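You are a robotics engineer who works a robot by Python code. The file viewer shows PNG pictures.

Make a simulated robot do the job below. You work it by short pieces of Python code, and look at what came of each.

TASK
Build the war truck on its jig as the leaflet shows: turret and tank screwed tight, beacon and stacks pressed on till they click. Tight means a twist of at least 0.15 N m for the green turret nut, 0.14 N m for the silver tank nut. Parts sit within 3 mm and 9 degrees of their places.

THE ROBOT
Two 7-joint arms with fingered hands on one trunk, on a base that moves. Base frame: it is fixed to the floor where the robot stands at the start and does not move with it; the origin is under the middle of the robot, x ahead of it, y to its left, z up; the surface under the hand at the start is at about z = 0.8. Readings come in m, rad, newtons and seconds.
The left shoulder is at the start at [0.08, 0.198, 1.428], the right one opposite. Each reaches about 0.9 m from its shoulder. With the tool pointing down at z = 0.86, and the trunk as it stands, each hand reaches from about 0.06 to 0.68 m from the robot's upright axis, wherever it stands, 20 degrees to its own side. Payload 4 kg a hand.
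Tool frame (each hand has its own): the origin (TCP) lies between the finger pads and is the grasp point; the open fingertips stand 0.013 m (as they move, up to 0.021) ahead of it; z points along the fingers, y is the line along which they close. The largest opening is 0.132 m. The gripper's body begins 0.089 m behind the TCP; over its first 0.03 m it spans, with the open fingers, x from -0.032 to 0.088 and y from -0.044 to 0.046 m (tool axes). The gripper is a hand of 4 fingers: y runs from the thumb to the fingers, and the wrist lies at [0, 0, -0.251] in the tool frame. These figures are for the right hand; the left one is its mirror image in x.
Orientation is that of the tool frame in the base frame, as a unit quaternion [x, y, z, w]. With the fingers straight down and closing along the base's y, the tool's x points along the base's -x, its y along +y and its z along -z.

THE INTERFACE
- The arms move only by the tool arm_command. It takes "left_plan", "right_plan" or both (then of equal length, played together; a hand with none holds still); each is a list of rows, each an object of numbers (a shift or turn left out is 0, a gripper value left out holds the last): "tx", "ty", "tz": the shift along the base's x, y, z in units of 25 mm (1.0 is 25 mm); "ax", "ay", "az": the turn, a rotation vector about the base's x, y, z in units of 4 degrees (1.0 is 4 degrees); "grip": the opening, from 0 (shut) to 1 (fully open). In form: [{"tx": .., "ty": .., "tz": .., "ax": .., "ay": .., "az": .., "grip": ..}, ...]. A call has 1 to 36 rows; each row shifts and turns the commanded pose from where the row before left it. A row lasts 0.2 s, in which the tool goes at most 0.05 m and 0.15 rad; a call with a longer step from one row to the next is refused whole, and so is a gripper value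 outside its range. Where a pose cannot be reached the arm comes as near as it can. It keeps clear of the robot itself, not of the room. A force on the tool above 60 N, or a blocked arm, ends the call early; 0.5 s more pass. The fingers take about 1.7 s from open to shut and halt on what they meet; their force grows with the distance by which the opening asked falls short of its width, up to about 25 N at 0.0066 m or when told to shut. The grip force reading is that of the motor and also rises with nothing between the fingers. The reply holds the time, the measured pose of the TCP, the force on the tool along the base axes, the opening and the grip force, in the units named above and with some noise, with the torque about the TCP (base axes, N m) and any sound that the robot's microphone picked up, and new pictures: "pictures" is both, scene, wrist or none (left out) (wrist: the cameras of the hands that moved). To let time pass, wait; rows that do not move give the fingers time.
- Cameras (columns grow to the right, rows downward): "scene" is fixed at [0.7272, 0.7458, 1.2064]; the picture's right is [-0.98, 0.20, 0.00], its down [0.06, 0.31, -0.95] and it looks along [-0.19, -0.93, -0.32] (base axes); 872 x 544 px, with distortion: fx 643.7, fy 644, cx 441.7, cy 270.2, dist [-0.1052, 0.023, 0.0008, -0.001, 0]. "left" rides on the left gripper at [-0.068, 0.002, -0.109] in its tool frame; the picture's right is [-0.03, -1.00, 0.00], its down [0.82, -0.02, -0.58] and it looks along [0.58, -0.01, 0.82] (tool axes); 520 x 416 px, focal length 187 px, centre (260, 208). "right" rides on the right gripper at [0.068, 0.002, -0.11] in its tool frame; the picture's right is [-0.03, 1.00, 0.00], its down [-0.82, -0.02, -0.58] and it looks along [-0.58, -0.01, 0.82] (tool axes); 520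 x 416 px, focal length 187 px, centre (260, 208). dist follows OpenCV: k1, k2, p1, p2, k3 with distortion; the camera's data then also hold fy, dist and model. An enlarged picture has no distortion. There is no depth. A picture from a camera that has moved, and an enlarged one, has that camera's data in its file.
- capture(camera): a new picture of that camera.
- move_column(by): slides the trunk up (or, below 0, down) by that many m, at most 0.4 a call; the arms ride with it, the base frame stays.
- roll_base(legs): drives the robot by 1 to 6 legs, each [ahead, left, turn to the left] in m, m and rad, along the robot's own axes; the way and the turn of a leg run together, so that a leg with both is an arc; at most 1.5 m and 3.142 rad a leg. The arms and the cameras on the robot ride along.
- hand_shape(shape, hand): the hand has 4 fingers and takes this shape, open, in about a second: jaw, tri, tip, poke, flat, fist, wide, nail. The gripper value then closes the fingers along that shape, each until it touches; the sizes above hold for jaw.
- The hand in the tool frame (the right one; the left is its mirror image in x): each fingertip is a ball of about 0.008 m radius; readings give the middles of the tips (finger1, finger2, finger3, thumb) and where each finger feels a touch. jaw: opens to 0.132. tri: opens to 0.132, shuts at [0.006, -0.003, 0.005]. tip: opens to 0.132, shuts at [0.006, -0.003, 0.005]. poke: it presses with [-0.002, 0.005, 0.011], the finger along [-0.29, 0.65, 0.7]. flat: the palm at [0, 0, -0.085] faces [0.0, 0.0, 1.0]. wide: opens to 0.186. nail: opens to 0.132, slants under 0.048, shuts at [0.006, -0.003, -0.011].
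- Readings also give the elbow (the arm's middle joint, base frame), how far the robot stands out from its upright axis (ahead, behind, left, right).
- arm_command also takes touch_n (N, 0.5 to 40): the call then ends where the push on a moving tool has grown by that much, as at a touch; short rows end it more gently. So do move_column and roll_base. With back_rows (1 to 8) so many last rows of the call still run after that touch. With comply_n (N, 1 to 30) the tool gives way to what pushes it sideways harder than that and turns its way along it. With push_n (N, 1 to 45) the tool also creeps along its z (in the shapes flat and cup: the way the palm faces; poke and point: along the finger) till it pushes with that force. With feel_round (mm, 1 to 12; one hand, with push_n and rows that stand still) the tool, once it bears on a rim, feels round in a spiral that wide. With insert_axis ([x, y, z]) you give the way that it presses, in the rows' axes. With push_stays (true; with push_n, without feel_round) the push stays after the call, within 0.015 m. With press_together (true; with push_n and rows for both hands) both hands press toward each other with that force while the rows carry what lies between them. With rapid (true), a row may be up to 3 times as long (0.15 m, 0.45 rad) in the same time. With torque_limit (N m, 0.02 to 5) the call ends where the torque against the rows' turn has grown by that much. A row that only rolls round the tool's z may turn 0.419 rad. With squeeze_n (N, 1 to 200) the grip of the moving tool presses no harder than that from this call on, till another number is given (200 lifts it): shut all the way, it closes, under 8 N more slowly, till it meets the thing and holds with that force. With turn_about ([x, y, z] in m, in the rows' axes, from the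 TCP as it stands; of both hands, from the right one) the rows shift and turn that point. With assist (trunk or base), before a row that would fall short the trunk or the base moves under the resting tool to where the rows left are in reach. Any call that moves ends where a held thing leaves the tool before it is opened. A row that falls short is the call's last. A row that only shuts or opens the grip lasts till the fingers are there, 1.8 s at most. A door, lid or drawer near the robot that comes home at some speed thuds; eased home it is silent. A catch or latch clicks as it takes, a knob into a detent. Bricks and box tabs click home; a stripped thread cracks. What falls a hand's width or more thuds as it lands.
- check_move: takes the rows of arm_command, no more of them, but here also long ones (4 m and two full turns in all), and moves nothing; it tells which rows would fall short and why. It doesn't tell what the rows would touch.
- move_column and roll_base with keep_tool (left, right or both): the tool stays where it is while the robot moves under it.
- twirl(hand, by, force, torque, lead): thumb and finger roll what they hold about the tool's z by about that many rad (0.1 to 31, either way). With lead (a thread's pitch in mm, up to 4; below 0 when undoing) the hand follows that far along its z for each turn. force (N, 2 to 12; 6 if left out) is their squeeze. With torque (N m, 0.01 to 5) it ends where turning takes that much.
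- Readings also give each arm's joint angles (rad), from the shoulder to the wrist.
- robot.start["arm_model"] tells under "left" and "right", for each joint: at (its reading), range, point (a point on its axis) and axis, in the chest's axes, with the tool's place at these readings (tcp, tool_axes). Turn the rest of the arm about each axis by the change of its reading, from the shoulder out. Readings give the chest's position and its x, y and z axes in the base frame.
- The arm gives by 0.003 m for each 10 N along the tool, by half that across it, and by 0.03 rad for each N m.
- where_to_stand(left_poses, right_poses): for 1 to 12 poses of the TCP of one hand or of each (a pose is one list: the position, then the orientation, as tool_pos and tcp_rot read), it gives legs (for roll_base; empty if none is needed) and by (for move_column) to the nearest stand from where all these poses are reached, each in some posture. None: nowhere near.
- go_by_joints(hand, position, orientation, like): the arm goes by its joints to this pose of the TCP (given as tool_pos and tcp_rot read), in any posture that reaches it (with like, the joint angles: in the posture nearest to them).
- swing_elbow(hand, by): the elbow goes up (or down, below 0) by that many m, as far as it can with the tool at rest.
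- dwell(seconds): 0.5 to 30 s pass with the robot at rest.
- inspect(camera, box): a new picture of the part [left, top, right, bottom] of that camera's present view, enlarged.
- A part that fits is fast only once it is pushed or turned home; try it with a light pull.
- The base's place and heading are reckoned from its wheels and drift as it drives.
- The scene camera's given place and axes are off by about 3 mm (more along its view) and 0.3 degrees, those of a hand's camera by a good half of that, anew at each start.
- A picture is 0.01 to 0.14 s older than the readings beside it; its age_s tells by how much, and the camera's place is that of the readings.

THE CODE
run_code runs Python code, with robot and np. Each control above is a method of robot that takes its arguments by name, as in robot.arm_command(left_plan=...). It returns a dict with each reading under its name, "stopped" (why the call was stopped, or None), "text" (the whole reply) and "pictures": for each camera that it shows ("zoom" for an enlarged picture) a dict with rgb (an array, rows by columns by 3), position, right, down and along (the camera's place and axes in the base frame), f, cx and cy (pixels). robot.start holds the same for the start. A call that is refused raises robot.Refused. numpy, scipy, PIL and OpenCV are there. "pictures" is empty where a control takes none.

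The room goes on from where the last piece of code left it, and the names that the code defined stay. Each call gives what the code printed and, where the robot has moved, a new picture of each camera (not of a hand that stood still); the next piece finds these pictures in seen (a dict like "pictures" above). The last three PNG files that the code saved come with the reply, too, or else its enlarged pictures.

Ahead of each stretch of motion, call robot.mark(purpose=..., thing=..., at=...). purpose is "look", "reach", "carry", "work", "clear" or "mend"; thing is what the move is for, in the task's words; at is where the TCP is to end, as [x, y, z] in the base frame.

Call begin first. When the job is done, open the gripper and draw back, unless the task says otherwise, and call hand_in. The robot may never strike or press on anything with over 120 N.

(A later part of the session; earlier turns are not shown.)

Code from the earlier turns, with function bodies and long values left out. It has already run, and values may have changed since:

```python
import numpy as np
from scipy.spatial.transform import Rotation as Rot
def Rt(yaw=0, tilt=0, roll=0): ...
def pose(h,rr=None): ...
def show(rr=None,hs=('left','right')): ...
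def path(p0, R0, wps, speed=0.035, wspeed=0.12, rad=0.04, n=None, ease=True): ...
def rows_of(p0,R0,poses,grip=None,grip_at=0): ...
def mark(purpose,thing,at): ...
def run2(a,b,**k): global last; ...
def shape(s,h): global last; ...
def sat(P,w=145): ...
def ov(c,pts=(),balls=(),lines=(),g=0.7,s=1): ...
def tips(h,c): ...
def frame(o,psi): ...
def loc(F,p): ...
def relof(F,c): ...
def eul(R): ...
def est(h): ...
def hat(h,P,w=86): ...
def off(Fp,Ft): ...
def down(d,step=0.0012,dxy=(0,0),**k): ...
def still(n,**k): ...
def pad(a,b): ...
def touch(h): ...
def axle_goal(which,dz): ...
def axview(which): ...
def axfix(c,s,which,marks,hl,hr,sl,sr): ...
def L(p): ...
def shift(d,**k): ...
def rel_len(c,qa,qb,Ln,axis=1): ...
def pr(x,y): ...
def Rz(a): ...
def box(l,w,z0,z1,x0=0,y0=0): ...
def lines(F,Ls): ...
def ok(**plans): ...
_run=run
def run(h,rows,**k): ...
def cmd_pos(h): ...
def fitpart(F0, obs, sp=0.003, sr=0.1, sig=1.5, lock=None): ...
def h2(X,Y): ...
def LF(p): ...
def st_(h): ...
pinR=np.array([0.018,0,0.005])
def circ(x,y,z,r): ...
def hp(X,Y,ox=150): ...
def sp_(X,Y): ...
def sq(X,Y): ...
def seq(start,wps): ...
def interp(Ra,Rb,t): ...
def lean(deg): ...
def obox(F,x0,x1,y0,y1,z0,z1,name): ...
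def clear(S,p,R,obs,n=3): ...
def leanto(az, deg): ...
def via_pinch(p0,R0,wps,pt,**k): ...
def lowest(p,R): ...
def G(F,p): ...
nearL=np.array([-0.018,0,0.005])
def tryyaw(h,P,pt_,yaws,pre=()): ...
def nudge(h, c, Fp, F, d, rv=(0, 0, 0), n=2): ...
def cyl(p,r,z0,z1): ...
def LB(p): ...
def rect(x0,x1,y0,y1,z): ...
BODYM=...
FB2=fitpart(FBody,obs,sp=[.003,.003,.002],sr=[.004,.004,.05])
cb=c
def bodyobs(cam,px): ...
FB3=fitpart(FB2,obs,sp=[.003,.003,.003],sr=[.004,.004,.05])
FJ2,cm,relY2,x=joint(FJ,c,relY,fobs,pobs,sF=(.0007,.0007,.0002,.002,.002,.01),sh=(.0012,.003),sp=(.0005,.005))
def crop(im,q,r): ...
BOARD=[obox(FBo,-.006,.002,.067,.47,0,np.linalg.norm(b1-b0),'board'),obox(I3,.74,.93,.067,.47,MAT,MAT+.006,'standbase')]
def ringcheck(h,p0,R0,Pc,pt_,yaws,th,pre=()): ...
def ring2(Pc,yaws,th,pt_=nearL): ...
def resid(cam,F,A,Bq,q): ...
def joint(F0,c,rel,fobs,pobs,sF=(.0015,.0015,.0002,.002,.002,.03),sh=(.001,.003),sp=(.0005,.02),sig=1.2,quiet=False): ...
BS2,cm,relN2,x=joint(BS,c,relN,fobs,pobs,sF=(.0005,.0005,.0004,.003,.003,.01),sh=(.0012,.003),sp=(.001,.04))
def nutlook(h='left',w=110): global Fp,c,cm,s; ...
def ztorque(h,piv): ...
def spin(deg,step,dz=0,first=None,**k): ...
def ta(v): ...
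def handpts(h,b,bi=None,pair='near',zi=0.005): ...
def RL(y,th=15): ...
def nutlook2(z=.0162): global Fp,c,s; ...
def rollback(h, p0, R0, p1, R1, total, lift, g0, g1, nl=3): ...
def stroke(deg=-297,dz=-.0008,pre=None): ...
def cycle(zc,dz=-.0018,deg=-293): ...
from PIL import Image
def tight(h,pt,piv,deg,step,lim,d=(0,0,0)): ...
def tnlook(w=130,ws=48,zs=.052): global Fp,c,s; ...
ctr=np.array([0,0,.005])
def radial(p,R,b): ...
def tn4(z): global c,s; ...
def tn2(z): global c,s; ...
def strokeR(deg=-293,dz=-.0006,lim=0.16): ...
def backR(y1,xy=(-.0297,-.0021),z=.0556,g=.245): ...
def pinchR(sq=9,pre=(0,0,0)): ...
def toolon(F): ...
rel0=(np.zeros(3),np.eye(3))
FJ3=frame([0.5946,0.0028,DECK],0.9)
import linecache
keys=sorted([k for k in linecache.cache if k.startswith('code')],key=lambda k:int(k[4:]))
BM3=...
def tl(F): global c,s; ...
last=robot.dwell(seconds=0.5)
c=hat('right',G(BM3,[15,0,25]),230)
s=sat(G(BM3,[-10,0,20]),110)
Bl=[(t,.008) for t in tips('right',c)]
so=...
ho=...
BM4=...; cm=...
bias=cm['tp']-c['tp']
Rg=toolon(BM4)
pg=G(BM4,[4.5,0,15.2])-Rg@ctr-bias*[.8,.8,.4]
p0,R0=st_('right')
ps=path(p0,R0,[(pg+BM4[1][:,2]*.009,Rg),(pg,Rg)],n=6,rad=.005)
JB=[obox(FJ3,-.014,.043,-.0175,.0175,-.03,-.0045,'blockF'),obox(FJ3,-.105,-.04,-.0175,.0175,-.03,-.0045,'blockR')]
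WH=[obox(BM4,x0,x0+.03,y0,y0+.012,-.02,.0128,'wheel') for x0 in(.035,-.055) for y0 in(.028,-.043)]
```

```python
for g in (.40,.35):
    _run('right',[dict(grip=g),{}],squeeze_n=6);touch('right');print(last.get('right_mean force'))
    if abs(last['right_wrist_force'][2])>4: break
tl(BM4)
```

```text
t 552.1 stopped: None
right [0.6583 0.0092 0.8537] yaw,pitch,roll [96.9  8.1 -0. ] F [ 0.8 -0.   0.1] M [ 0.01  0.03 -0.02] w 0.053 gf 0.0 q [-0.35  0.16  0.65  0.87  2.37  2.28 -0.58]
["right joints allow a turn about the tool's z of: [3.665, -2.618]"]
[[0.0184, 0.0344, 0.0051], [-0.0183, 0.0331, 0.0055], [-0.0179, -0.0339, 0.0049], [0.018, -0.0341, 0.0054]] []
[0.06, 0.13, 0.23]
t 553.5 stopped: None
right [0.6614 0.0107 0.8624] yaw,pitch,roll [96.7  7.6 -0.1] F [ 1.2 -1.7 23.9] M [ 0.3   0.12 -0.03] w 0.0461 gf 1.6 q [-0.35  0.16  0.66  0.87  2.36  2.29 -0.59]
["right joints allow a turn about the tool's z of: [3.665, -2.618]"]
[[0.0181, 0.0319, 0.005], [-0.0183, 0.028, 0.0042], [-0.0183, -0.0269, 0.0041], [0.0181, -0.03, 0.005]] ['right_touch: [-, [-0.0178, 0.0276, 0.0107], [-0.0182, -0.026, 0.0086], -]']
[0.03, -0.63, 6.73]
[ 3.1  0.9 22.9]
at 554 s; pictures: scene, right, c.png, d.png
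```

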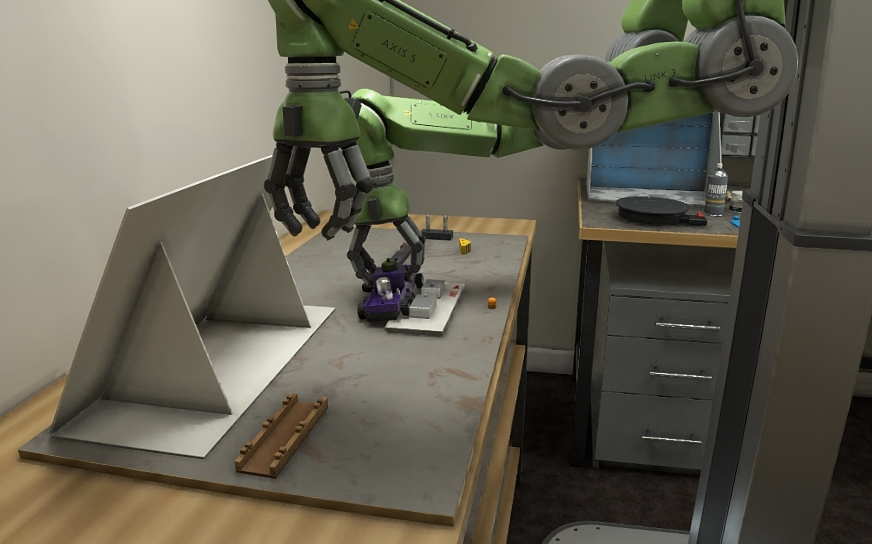

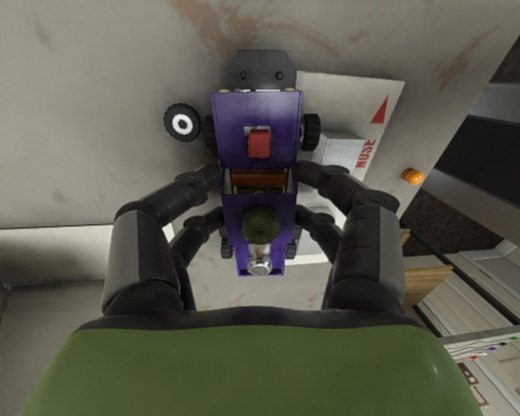

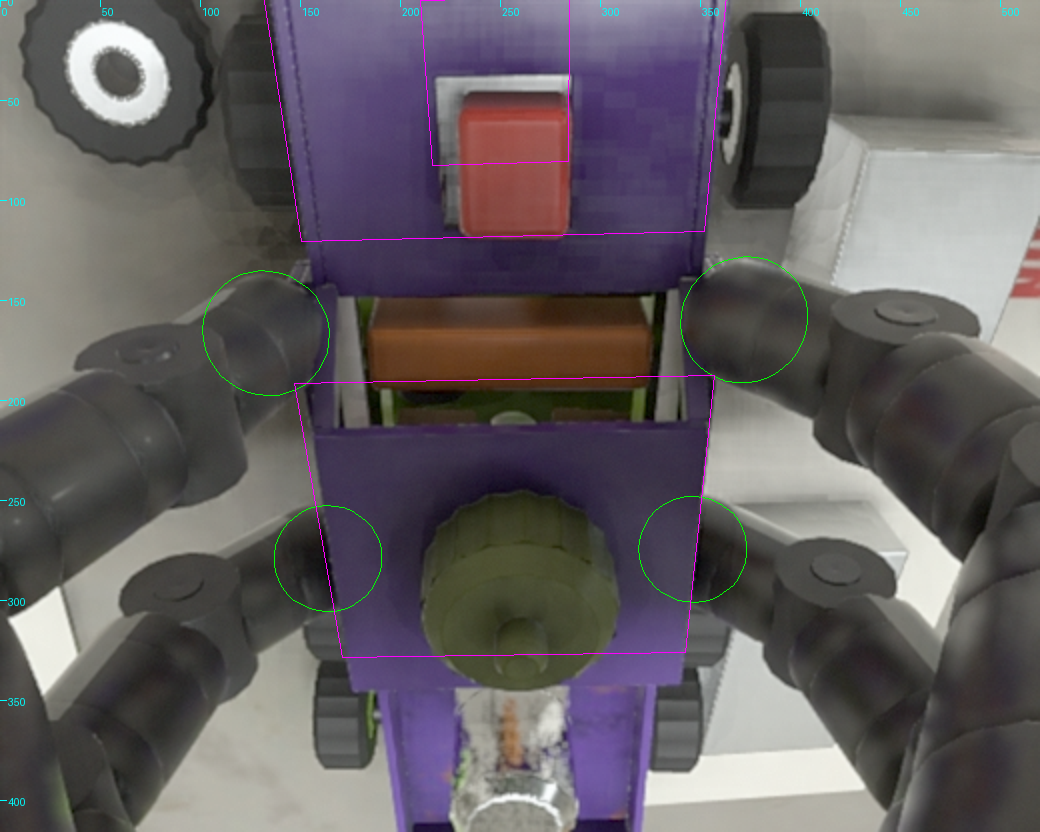

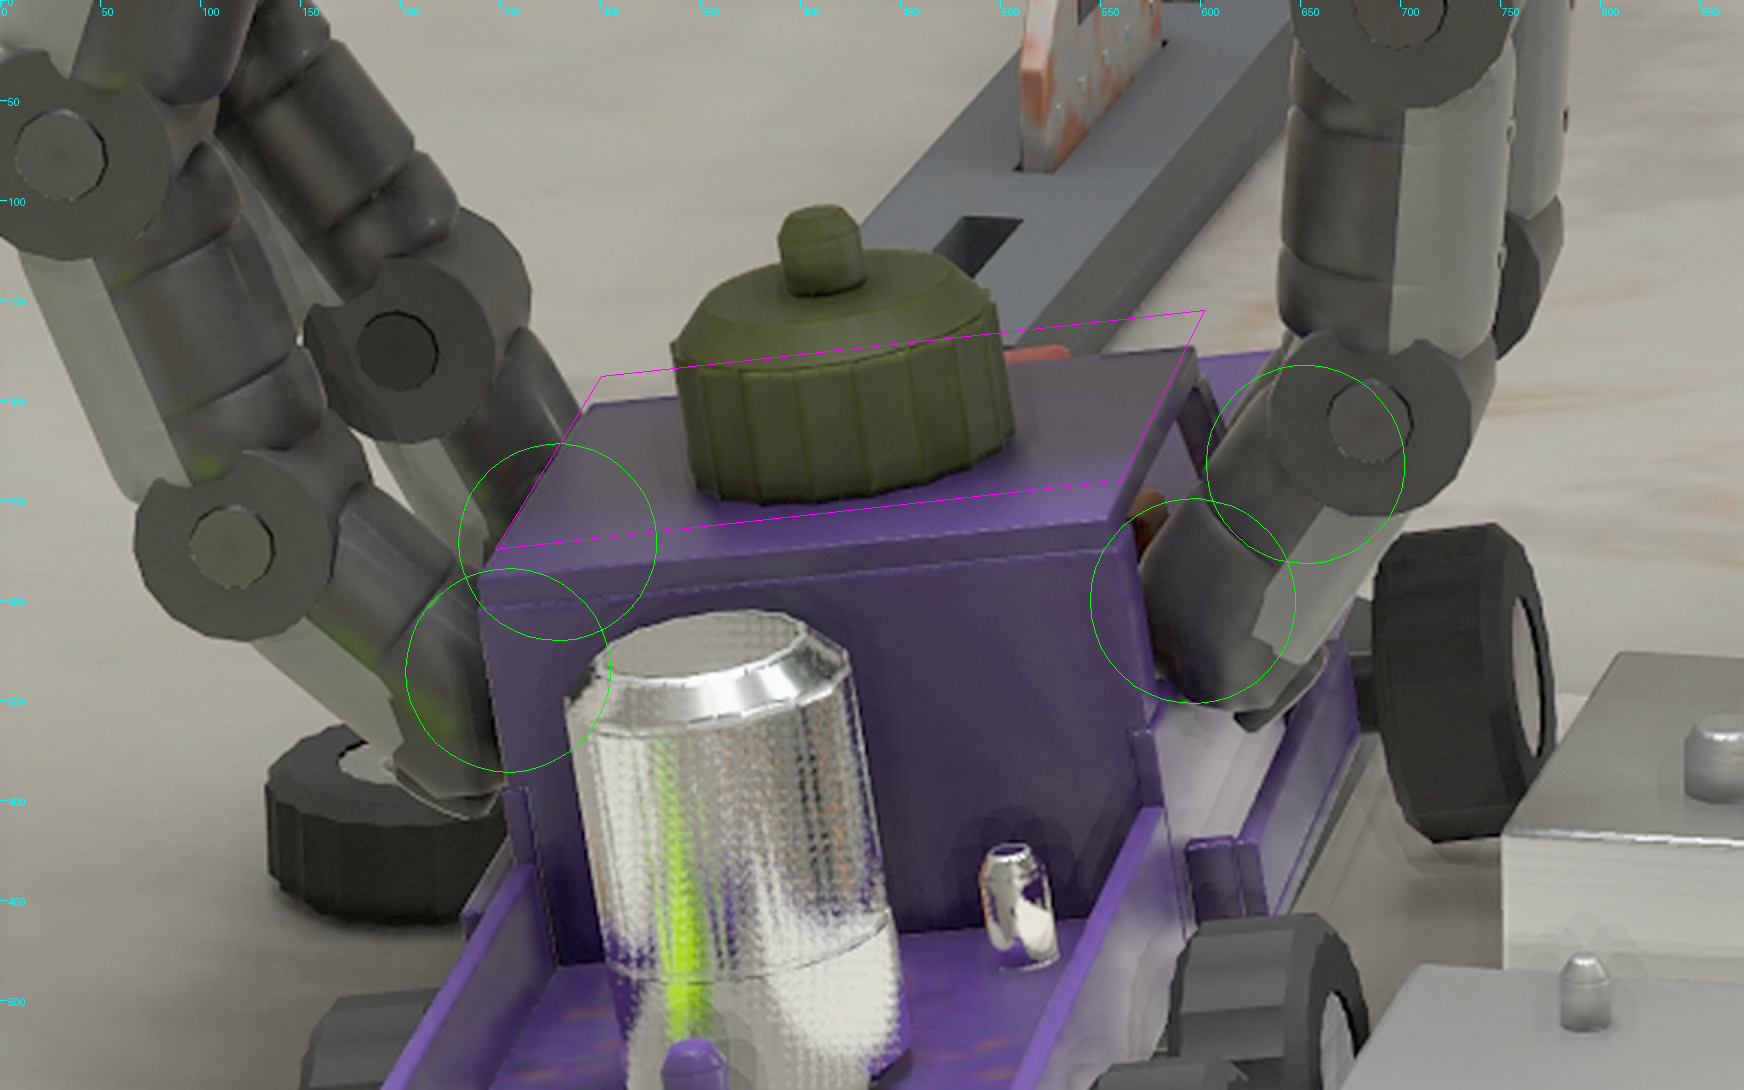

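```python
u_=BM4[1][:,2]
_run('right',[dict(shift(u_*.005),grip=.40),dict(shift(u_*.004),grip=.48),{},{}]);touch('right')
print('earlier grasp: ball in body',(loc(FB3,cb['tp']+cb['tR']@ctr)*1000).round(1),'body lift',(FB3[0]-FB2[0])*1000)
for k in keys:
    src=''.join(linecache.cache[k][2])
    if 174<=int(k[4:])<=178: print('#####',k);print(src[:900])
tl(BM4)
```

```text
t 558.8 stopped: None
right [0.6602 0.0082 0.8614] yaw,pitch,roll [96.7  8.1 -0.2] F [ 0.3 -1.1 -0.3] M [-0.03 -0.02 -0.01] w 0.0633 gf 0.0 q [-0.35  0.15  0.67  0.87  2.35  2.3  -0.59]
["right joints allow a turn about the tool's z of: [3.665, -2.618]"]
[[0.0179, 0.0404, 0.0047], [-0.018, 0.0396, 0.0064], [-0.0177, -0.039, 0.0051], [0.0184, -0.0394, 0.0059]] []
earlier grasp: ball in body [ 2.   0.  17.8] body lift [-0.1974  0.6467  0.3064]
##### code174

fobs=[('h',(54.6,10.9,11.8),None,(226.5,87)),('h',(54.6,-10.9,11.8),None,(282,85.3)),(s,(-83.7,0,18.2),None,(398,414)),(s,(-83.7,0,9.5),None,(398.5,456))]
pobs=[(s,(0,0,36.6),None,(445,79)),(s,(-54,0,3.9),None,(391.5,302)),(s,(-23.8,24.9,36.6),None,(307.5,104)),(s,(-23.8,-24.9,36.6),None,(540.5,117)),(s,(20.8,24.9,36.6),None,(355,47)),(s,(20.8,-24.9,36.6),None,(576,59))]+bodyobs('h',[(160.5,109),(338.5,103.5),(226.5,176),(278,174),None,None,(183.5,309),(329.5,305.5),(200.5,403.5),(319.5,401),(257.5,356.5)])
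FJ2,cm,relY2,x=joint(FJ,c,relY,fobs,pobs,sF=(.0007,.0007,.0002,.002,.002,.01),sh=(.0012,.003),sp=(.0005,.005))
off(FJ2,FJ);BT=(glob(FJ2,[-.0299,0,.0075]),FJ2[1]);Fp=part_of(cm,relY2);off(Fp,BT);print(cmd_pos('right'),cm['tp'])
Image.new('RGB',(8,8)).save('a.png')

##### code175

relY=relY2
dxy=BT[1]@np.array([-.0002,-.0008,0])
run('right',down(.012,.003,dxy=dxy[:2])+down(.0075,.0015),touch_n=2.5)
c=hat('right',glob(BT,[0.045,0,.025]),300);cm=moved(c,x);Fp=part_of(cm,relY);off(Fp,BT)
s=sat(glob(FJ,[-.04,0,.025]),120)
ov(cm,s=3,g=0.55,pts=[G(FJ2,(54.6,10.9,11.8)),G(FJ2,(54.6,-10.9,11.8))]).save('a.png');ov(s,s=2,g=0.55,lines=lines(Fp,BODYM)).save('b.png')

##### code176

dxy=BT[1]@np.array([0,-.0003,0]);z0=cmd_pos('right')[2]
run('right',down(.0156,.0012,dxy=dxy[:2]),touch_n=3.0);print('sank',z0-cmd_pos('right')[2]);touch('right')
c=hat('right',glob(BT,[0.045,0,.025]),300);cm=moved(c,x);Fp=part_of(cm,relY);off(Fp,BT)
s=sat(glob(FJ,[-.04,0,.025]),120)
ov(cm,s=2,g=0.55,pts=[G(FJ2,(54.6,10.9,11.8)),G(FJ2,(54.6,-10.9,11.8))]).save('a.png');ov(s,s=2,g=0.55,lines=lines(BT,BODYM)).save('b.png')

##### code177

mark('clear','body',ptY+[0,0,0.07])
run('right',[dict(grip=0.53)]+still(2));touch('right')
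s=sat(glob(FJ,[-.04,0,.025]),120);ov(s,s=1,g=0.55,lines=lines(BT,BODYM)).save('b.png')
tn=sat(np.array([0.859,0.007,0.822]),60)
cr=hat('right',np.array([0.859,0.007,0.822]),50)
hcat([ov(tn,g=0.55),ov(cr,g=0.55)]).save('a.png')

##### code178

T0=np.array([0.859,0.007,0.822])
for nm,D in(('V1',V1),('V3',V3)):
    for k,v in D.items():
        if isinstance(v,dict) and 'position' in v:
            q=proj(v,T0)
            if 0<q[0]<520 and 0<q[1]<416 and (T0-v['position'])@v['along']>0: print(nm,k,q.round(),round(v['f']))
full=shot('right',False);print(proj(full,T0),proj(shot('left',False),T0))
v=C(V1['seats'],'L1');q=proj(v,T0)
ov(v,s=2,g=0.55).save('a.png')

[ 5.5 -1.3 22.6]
at 559 s; pictures: scene, right, c.png, d.png
```

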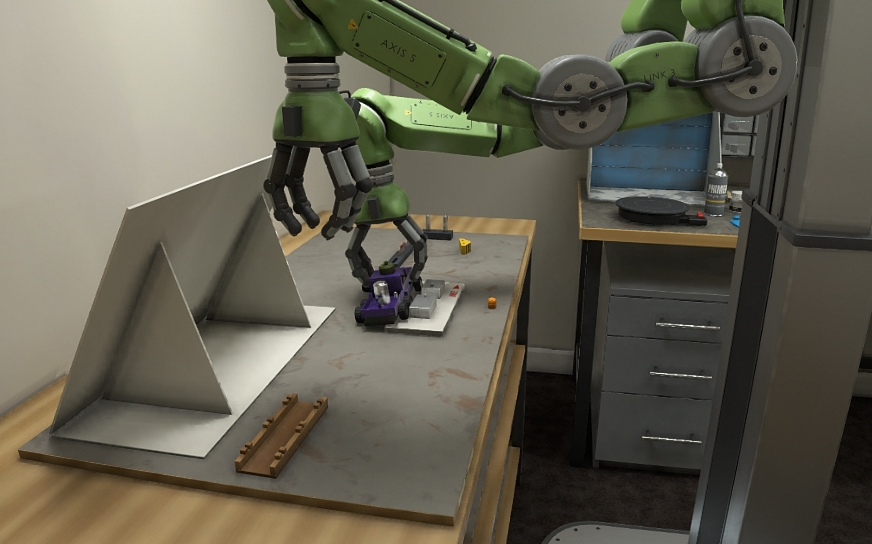

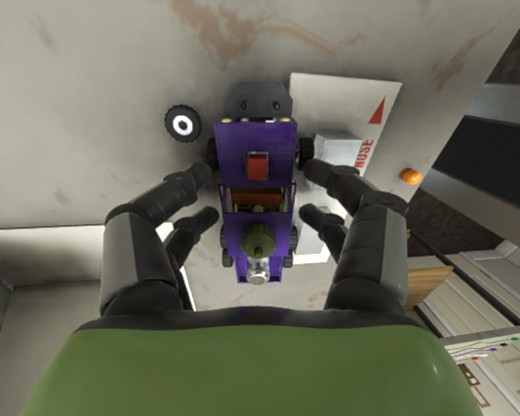

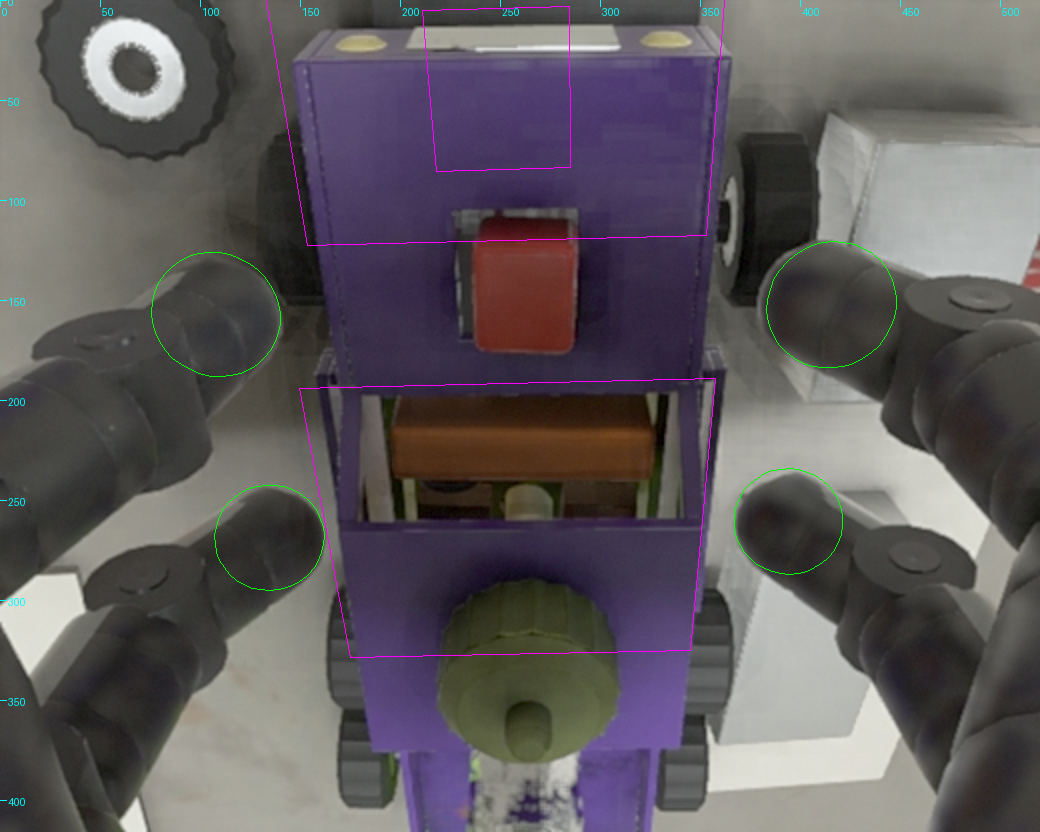

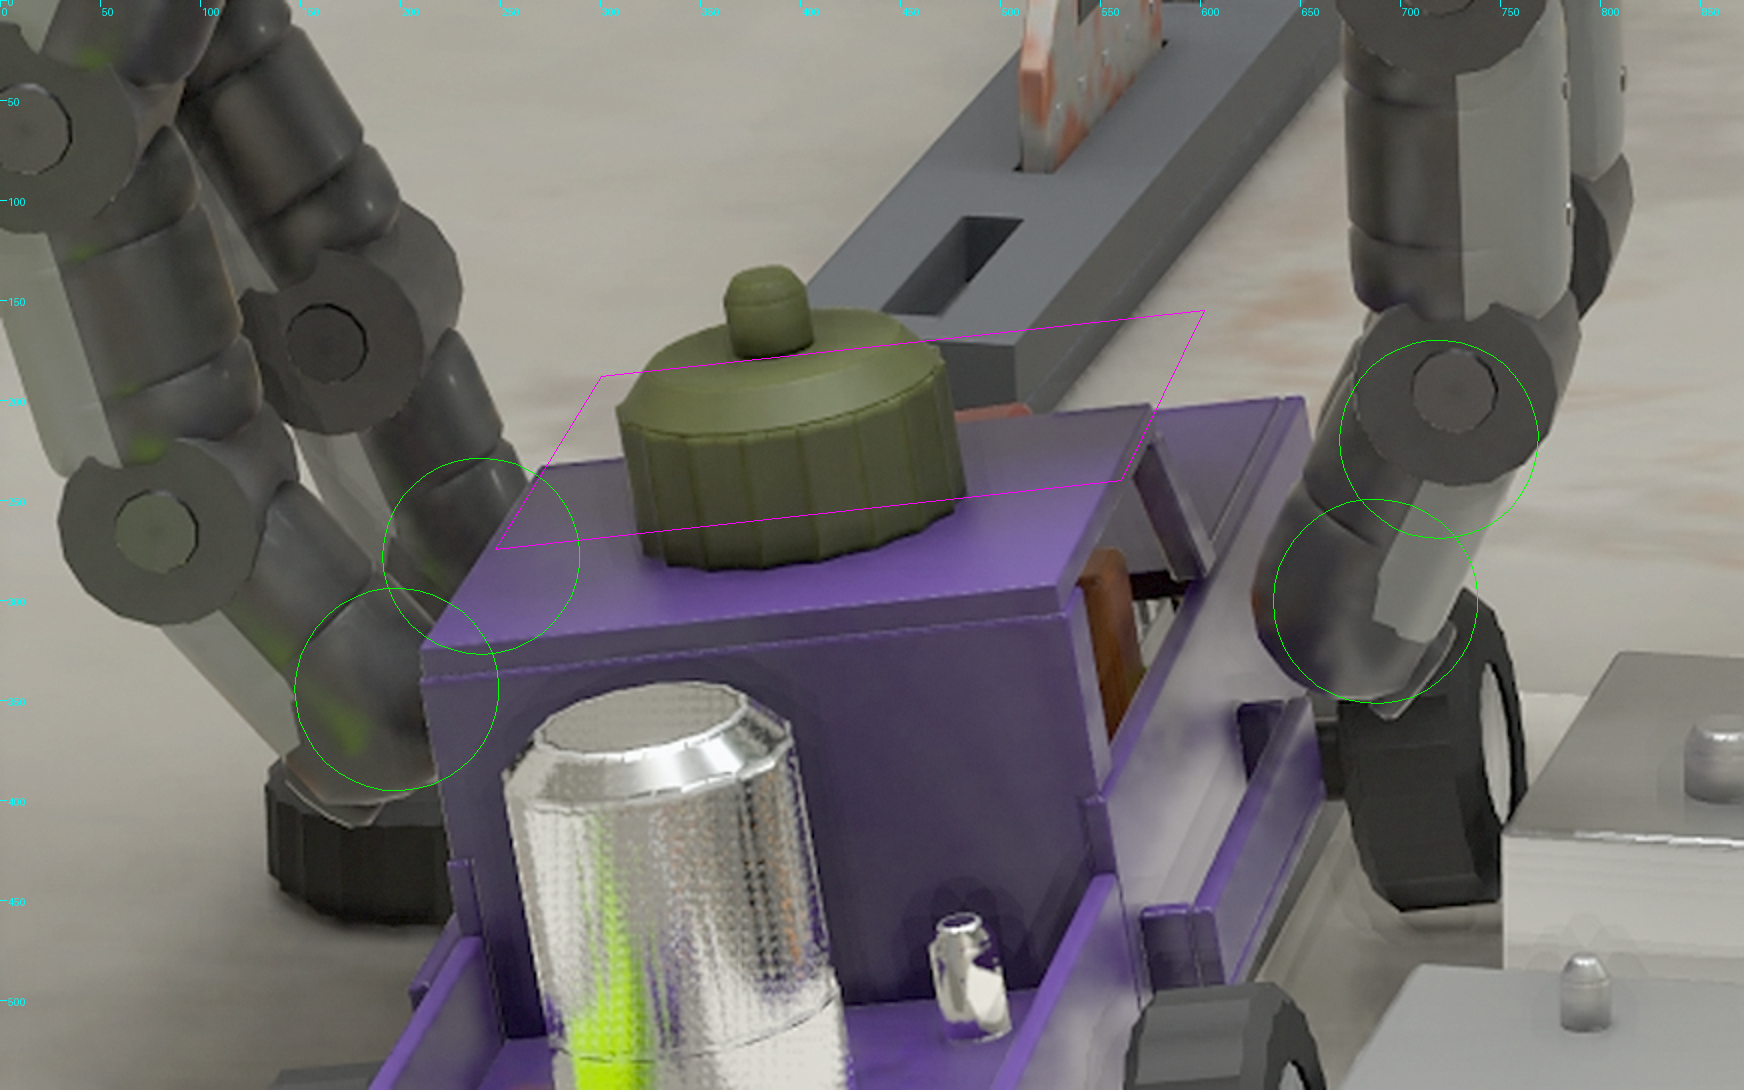

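```python
so=[((-23.8,24.9,36.6),(422,648)),((-23.8,-24.9,36.6),(1057,586)),((20.8,24.9,36.6),(542,467)),((20.8,-24.9,36.6),(1151,404)),((76.6,-25.5,19.3),(1303,396))]
ho=[((20.8,24.9,36.6),(342,532)),((20.8,-24.9,36.6),(703,530)),((-23.8,24.9,36.6),(369,752)),((-23.8,-24.9,36.6),(681,749)),((76.6,25.5,19.3),(295,63)),((76.6,-25.5,19.3),(731,57)),((58.8,8.2,19.3),(452,210)),((58.8,-8.2,19.3),(578,208))]
BM5,cm,_,x=joint(BM4,c,rel0,[(s,A,None,np.array(q)/2) for A,q in so]+[('h',A,None,np.array(q)/2) for A,q in ho],[],sF=(.02,.02,.002,.02,.02,.2))
off(BM5,BS2);print(BM5[0])
def toolonL(F): return np.array([-F[1][:,0],F[1][:,1],-F[1][:,2]]).T   # left hand: camera side (-x) to the nose
RgL=toolonL(BM5);print(eul(RgL))
pgL=G(BM5,[-54,0,23.8])-RgL@nearL;phL=pgL+BM5[1][:,2]*.03
pL,RL0=st_('left');pR,RR0=st_('right')
OBS=np.array([0.615,-0.135,0.935])
psR=path(pR,RR0,[(pR+BM5[1][:,2]*.055,RR0),(OBS,Rt(92))],speed=.022,rad=.025)
psL=path(pL,RL0,[(phL+BM5[1][:,2]*.045+[0,.02,0],RgL),(phL,RgL)],speed=.024,rad=.025)
OB=[obox(BM5,-.0238,.0208,-.025,.025,0,.0366,'cab'),obox(BM5,-.013,.013,-.013,.013,0,.0505,'nut'),obox(BM5,-.0035,.0035,-.0035,.0035,0,.0572,'peg'),obox(BM5,-.065,-.043,-.011,.011,0,.039,'tank'),obox(BM5,-.0238,.0766,-.0255,.0255,0,.0193,'body'),obox(BM5,-.1,0,-.0255,.0255,0,.0125,'bed')]
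print([float(clear(handpts('right',.0395),p,R,OB,1)[0][0]) for p,R in psR])
SL=handpts('left',.023)+[(np.array([0,0,z]),.05) for z in (-.2,-.23,-.26,-.29)]
print([clear(SL,p,R,OB+BOARD,1)[0][:2] for p,R in psL])
rowsR=rows_of(pR,RR0,psR,grip=.62,grip_at=4);rowsL=still(4)+rows_of(pL,RL0,psL)
rowsL,rowsR=pad(rowsL,rowsR);print(len(rowsL),ok(left_plan=rowsL,right_plan=rowsR))
Rl=Rot.from_rotvec(BM5[1][:,1]*np.radians(-11)).as_matrix()@RgL
print((BM5[1].T@Rl@np.array([.036,0,0])*1000).round(1),clear(SL,pgL+RgL@nearL-Rl@nearL,Rl,BOARD,1))
Image.fromarray(np.zeros((8,8,3),np.uint8)).save('t.png')
```

```text
res [-1.   0.4  0.5 -0.6 -0.5  0.1  1.5  0.3 -0.1  0.  -2.9  0.2  0.7 -0.7  1.1  0.1 -0.9  0.1 -0.4 -0.7  0.2 -0.  -0.3  0.4  1.2  0.7] 
x [ -1.5  22.9  -0.3  -3.2  -2.7 -16.5   1.7  -0.4   1.2  -0.3  -0.1  -0.4   0.    0.    0.    0.    0.    0. ]
part vs place: mm [ -1.63  57.76 -20.32] deg [-7.9   0.27  4.24]
[0.6552 0.0367 0.8337]
[-84.41   8.    -0.23]
[5.1, 7.3, 20.4, 27.6, 34.4, 48.4, 57.8, 61.8, 70.4, 82.3, 92.2, 96.5]
[(np.float64(59.7), 'board'), (np.float64(61.4), 'board'), (np.float64(63.6), 'board'), (np.float64(65.4), 'board'), (np.float64(67.1), 'board'), (np.float64(65.1), 'board'), (np.float64(60.9), 'board'), (np.float64(56.4), 'board'), (np.float64(49.3), 'tank'), (np.float64(29.9), 'tank'), (np.float64(16.3), 'tank'), (np.float64(11.1), 'tank')]
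16 True
[-35.3   0.   -6.9] [(np.float64(53.9), 'board', [0.0, 0.0, -230.0])]
at 559 s; pictures: scene, t.png
```

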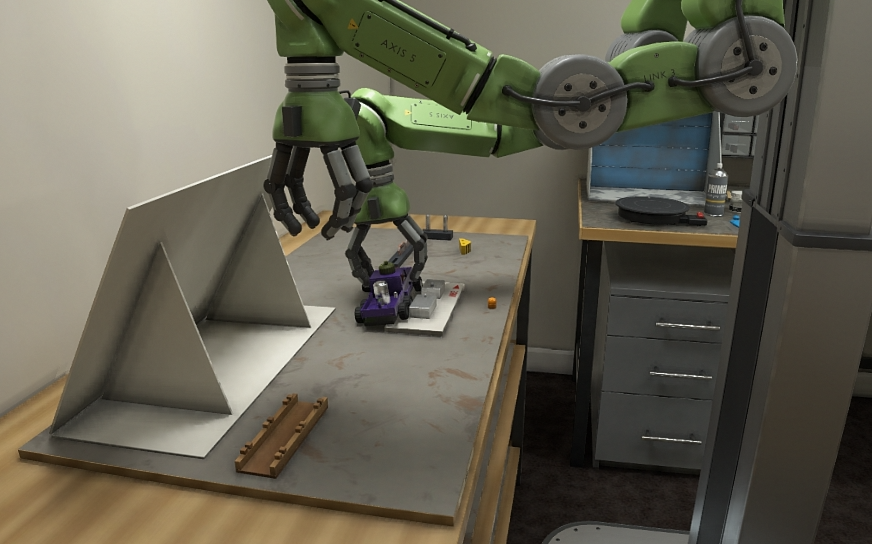

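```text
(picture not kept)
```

```python
import inspect
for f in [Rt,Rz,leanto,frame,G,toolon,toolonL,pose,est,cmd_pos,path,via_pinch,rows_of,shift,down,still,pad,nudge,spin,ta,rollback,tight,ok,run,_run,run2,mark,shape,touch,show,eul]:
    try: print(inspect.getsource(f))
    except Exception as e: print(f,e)
```

```text
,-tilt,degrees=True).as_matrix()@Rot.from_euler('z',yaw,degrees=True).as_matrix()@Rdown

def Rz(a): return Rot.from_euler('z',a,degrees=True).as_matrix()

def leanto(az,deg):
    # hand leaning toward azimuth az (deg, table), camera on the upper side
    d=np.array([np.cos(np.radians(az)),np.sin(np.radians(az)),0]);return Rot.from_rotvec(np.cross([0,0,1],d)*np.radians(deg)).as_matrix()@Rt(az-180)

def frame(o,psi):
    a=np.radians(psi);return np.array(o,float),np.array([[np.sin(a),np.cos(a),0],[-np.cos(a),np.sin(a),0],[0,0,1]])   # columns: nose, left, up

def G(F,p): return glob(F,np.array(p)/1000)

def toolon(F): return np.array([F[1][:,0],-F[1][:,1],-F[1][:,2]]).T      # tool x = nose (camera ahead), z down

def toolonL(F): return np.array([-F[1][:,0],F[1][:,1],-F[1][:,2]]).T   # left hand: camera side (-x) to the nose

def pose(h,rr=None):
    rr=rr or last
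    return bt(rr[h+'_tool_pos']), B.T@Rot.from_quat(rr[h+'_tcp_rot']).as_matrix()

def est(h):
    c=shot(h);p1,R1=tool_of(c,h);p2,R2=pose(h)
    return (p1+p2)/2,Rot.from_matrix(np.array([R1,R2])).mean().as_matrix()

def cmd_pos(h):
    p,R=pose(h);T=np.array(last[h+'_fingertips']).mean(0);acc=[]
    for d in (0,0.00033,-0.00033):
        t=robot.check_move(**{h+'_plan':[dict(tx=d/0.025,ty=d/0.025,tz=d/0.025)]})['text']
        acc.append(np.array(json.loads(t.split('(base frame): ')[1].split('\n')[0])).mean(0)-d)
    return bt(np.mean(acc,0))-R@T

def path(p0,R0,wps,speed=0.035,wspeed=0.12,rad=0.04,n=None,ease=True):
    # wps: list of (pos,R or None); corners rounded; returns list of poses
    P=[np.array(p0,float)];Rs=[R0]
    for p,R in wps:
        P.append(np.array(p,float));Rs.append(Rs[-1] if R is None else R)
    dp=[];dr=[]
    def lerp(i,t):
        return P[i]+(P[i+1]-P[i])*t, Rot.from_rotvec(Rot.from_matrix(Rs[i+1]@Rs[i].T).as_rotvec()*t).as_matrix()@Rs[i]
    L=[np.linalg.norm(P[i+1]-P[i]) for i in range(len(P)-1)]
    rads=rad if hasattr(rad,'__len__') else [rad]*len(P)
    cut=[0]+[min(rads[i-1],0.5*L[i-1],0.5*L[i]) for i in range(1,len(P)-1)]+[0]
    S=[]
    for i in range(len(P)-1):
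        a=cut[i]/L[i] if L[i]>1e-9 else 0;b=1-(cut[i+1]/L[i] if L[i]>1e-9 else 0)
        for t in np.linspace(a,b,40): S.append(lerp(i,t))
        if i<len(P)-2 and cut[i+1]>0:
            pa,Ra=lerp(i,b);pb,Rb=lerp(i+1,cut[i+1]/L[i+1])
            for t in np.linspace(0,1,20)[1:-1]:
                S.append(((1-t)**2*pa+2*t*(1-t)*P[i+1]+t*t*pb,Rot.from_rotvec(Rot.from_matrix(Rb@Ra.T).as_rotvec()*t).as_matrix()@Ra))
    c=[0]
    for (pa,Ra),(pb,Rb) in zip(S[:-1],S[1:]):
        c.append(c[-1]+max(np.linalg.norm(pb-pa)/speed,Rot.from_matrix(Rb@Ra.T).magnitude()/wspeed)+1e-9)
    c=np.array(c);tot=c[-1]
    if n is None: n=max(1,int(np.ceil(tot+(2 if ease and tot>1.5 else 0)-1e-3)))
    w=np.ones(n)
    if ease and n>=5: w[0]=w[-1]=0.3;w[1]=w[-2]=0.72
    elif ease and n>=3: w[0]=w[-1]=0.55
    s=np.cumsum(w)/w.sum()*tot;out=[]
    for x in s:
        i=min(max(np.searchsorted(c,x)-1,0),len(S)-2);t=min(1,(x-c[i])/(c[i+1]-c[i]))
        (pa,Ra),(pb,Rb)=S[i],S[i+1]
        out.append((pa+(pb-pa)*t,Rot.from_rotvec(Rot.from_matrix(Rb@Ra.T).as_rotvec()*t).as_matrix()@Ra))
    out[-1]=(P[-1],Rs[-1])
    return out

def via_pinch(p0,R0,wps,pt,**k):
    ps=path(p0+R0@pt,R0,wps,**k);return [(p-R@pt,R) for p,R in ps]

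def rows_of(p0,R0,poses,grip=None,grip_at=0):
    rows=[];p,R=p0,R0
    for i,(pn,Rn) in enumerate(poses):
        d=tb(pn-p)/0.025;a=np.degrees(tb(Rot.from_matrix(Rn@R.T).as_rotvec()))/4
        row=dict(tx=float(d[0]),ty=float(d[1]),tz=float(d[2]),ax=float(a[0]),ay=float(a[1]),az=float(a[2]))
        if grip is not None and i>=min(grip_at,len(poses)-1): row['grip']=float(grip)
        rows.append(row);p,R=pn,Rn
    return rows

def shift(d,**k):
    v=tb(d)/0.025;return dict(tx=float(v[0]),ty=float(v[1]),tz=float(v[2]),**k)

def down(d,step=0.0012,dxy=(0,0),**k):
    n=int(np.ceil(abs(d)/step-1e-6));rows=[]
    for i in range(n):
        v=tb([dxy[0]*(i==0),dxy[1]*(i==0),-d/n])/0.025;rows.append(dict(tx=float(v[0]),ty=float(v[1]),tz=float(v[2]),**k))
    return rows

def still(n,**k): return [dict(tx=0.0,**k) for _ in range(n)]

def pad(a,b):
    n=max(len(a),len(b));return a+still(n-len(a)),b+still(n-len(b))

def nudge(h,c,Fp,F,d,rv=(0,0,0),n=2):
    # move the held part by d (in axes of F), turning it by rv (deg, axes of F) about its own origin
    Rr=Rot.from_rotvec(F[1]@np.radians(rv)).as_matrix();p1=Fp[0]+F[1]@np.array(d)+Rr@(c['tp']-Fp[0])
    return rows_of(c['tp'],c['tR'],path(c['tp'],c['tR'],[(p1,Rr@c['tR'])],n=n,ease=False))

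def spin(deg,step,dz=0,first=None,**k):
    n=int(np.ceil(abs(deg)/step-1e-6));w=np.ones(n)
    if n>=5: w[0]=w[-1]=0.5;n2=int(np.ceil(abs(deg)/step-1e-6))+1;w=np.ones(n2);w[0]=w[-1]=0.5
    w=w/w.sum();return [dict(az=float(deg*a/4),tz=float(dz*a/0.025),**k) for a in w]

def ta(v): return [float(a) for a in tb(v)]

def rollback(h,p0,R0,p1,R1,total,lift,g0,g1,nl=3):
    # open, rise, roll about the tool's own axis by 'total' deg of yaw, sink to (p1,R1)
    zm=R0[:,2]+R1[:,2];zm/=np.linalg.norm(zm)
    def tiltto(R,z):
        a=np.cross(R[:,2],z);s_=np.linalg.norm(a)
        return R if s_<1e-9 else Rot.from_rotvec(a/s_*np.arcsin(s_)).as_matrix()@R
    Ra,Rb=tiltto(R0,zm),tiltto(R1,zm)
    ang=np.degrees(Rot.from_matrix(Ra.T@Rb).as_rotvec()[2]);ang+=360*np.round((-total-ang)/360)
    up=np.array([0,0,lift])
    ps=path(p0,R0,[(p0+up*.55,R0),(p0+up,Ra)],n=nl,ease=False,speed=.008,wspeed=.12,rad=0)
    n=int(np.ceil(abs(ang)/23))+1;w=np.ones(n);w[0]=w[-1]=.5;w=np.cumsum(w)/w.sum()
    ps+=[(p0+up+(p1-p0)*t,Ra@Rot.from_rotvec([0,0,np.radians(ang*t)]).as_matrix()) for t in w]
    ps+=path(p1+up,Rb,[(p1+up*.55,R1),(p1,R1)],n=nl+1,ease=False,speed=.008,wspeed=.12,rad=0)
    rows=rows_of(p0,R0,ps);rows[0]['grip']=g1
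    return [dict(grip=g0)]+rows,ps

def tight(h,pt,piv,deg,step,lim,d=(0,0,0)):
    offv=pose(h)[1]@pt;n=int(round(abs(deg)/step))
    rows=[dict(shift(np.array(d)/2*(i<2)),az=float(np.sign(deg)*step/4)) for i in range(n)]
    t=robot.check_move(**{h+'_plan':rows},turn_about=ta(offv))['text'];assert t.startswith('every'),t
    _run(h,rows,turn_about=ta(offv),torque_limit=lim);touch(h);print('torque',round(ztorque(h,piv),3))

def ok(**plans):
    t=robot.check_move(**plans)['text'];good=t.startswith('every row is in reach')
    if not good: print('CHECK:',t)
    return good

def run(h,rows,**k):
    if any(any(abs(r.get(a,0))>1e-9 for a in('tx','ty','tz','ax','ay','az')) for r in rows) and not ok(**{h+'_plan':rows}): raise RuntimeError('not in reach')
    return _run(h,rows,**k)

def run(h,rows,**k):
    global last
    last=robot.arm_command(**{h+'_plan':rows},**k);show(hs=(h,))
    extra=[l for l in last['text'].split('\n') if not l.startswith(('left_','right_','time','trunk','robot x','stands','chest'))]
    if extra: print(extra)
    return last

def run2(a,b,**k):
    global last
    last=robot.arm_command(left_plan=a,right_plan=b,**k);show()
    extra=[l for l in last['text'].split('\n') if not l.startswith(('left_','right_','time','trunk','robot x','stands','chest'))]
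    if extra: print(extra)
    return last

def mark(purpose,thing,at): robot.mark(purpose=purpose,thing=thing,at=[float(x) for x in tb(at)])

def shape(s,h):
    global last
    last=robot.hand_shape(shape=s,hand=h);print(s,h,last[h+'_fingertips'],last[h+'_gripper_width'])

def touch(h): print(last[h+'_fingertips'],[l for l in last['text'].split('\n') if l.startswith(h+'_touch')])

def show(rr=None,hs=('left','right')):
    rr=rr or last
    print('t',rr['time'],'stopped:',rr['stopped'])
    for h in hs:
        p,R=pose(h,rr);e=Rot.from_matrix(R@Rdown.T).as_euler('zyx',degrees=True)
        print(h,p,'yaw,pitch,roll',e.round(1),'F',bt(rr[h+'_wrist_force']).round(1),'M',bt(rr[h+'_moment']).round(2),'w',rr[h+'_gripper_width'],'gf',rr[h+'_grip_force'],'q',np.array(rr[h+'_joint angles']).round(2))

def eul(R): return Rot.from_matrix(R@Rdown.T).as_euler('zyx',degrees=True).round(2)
at 559 s; pictures: none, as the robot has not moved
```

```python
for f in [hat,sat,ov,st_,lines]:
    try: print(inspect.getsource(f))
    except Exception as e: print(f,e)
print('pgL',pgL,'phL',phL,eul(RgL),'Rl',eul(Rl));print(len(rowsL),len(rowsR));print(nearL,pinR,ctr)
print(BM5);print(FJ3);print(BS2);print(FJ2)
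show()
s=sat(G(BM5,[-20,0,15]),150);ov(s,s=1.5,g=.7,lines=lines(BM5,BODYM[:3])).save('a.png')
c=hat('left',G(BM5,[-20,0,15]),200);ov(c,s=2,g=.7).save('b.png')
c=hat('right',G(BM5,[-20,0,15]),400);ov(c,s=2,g=.7).save('c.png')
```

```text
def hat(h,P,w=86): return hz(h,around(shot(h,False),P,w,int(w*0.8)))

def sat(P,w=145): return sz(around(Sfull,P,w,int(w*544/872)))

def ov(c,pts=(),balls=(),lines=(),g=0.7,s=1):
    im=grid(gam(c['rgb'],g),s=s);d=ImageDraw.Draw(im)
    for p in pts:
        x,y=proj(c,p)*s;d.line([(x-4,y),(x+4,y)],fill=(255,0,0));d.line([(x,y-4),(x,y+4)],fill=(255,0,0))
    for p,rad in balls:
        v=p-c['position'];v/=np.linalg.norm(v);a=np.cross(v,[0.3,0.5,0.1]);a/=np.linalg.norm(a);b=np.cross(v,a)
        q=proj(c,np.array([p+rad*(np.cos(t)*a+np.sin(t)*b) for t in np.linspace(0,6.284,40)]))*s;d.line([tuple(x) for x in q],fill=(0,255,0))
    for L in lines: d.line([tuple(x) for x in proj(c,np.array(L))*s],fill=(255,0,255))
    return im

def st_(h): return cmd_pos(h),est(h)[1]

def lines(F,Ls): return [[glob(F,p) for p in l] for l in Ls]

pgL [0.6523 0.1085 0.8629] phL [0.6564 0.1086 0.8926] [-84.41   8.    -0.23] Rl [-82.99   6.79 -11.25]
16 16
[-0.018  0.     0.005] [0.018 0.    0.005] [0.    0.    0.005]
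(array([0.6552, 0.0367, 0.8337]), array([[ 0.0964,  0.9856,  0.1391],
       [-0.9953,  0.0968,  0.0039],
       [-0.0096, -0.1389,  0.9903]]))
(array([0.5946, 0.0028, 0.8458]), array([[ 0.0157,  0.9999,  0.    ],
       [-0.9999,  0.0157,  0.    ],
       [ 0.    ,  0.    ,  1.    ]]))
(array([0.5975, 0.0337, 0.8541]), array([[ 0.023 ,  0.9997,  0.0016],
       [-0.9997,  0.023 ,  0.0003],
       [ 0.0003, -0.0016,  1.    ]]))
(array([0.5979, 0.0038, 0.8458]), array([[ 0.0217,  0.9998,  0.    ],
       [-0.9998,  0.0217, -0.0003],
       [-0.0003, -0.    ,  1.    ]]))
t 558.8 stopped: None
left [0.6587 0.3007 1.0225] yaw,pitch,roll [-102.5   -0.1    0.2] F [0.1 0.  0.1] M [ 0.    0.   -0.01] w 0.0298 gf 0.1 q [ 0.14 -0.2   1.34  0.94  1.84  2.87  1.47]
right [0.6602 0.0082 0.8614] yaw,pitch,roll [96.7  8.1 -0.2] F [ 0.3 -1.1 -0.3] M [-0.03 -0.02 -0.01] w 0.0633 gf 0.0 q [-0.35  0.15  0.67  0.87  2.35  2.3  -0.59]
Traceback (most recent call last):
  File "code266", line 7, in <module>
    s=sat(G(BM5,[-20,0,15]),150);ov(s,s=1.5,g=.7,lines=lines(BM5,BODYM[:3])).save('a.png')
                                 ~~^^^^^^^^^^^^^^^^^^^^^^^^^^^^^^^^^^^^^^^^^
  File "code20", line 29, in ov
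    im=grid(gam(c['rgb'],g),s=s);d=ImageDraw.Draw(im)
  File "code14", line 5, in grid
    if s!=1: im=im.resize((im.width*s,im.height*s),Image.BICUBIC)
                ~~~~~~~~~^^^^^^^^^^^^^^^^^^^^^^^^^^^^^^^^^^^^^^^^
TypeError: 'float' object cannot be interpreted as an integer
at 559 s; pictures: 1675_zoom.png
```

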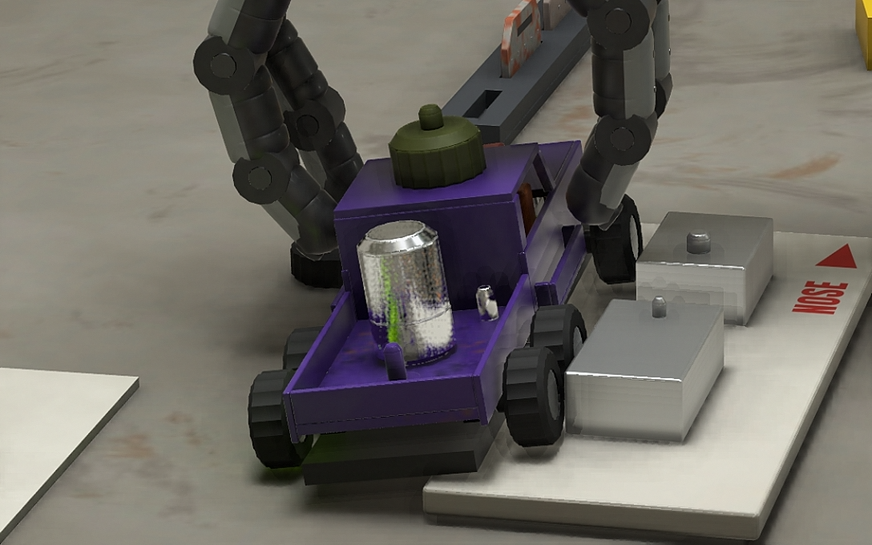

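```python
print(ok(left_plan=rowsL,right_plan=rowsR))
mark('mend','war truck',pgL); run2(rowsL,rowsR)
c=hat('left',G(BM5,[-50,0,25]),170);s=sat(G(BM5,[-40,0,30]),130);Bl=[(t,.008) for t in tips('left',c)]
ov(c,s=2,g=.65,balls=Bl,lines=lines(BM5,BODYM)).save('a.png');ov(s,s=2,g=.65,balls=Bl,lines=lines(BM5,BODYM[:3])).save('b.png')
cr=hat('right',G(BM5,[-10,0,15]),200);ov(cr,s=2,g=.65,lines=lines(BM5,BODYM[:3])).save('c.png')
```

```text
True
t 562.9 stopped: None
left [0.6557 0.1084 0.894 ] yaw,pitch,roll [-84.4   8.1  -0.4] F [ 0.7 -0.1 -0.6] M [0.01 0.03 0.02] w 0.0298 gf 0.0 q [-0.28  0.18  0.49  1.21  2.04  2.7   2.38]
right [ 0.6146 -0.1365  0.9344] yaw,pitch,roll [91.8  0.3  0. ] F [-0.1 -0.   0. ] M [ 0.02 -0.   -0.03] w 0.0815 gf 0.0 q [-0.05 -0.4   1.14  1.22  2.1   2.57 -1.01]
["left joints allow a turn about the tool's z of: [5.76, -0.698]", "right joints allow a turn about the tool's z of: [4.189, -2.269]"]
at 563 s; pictures: scene, right, left, a.png, b.png, c.png
```

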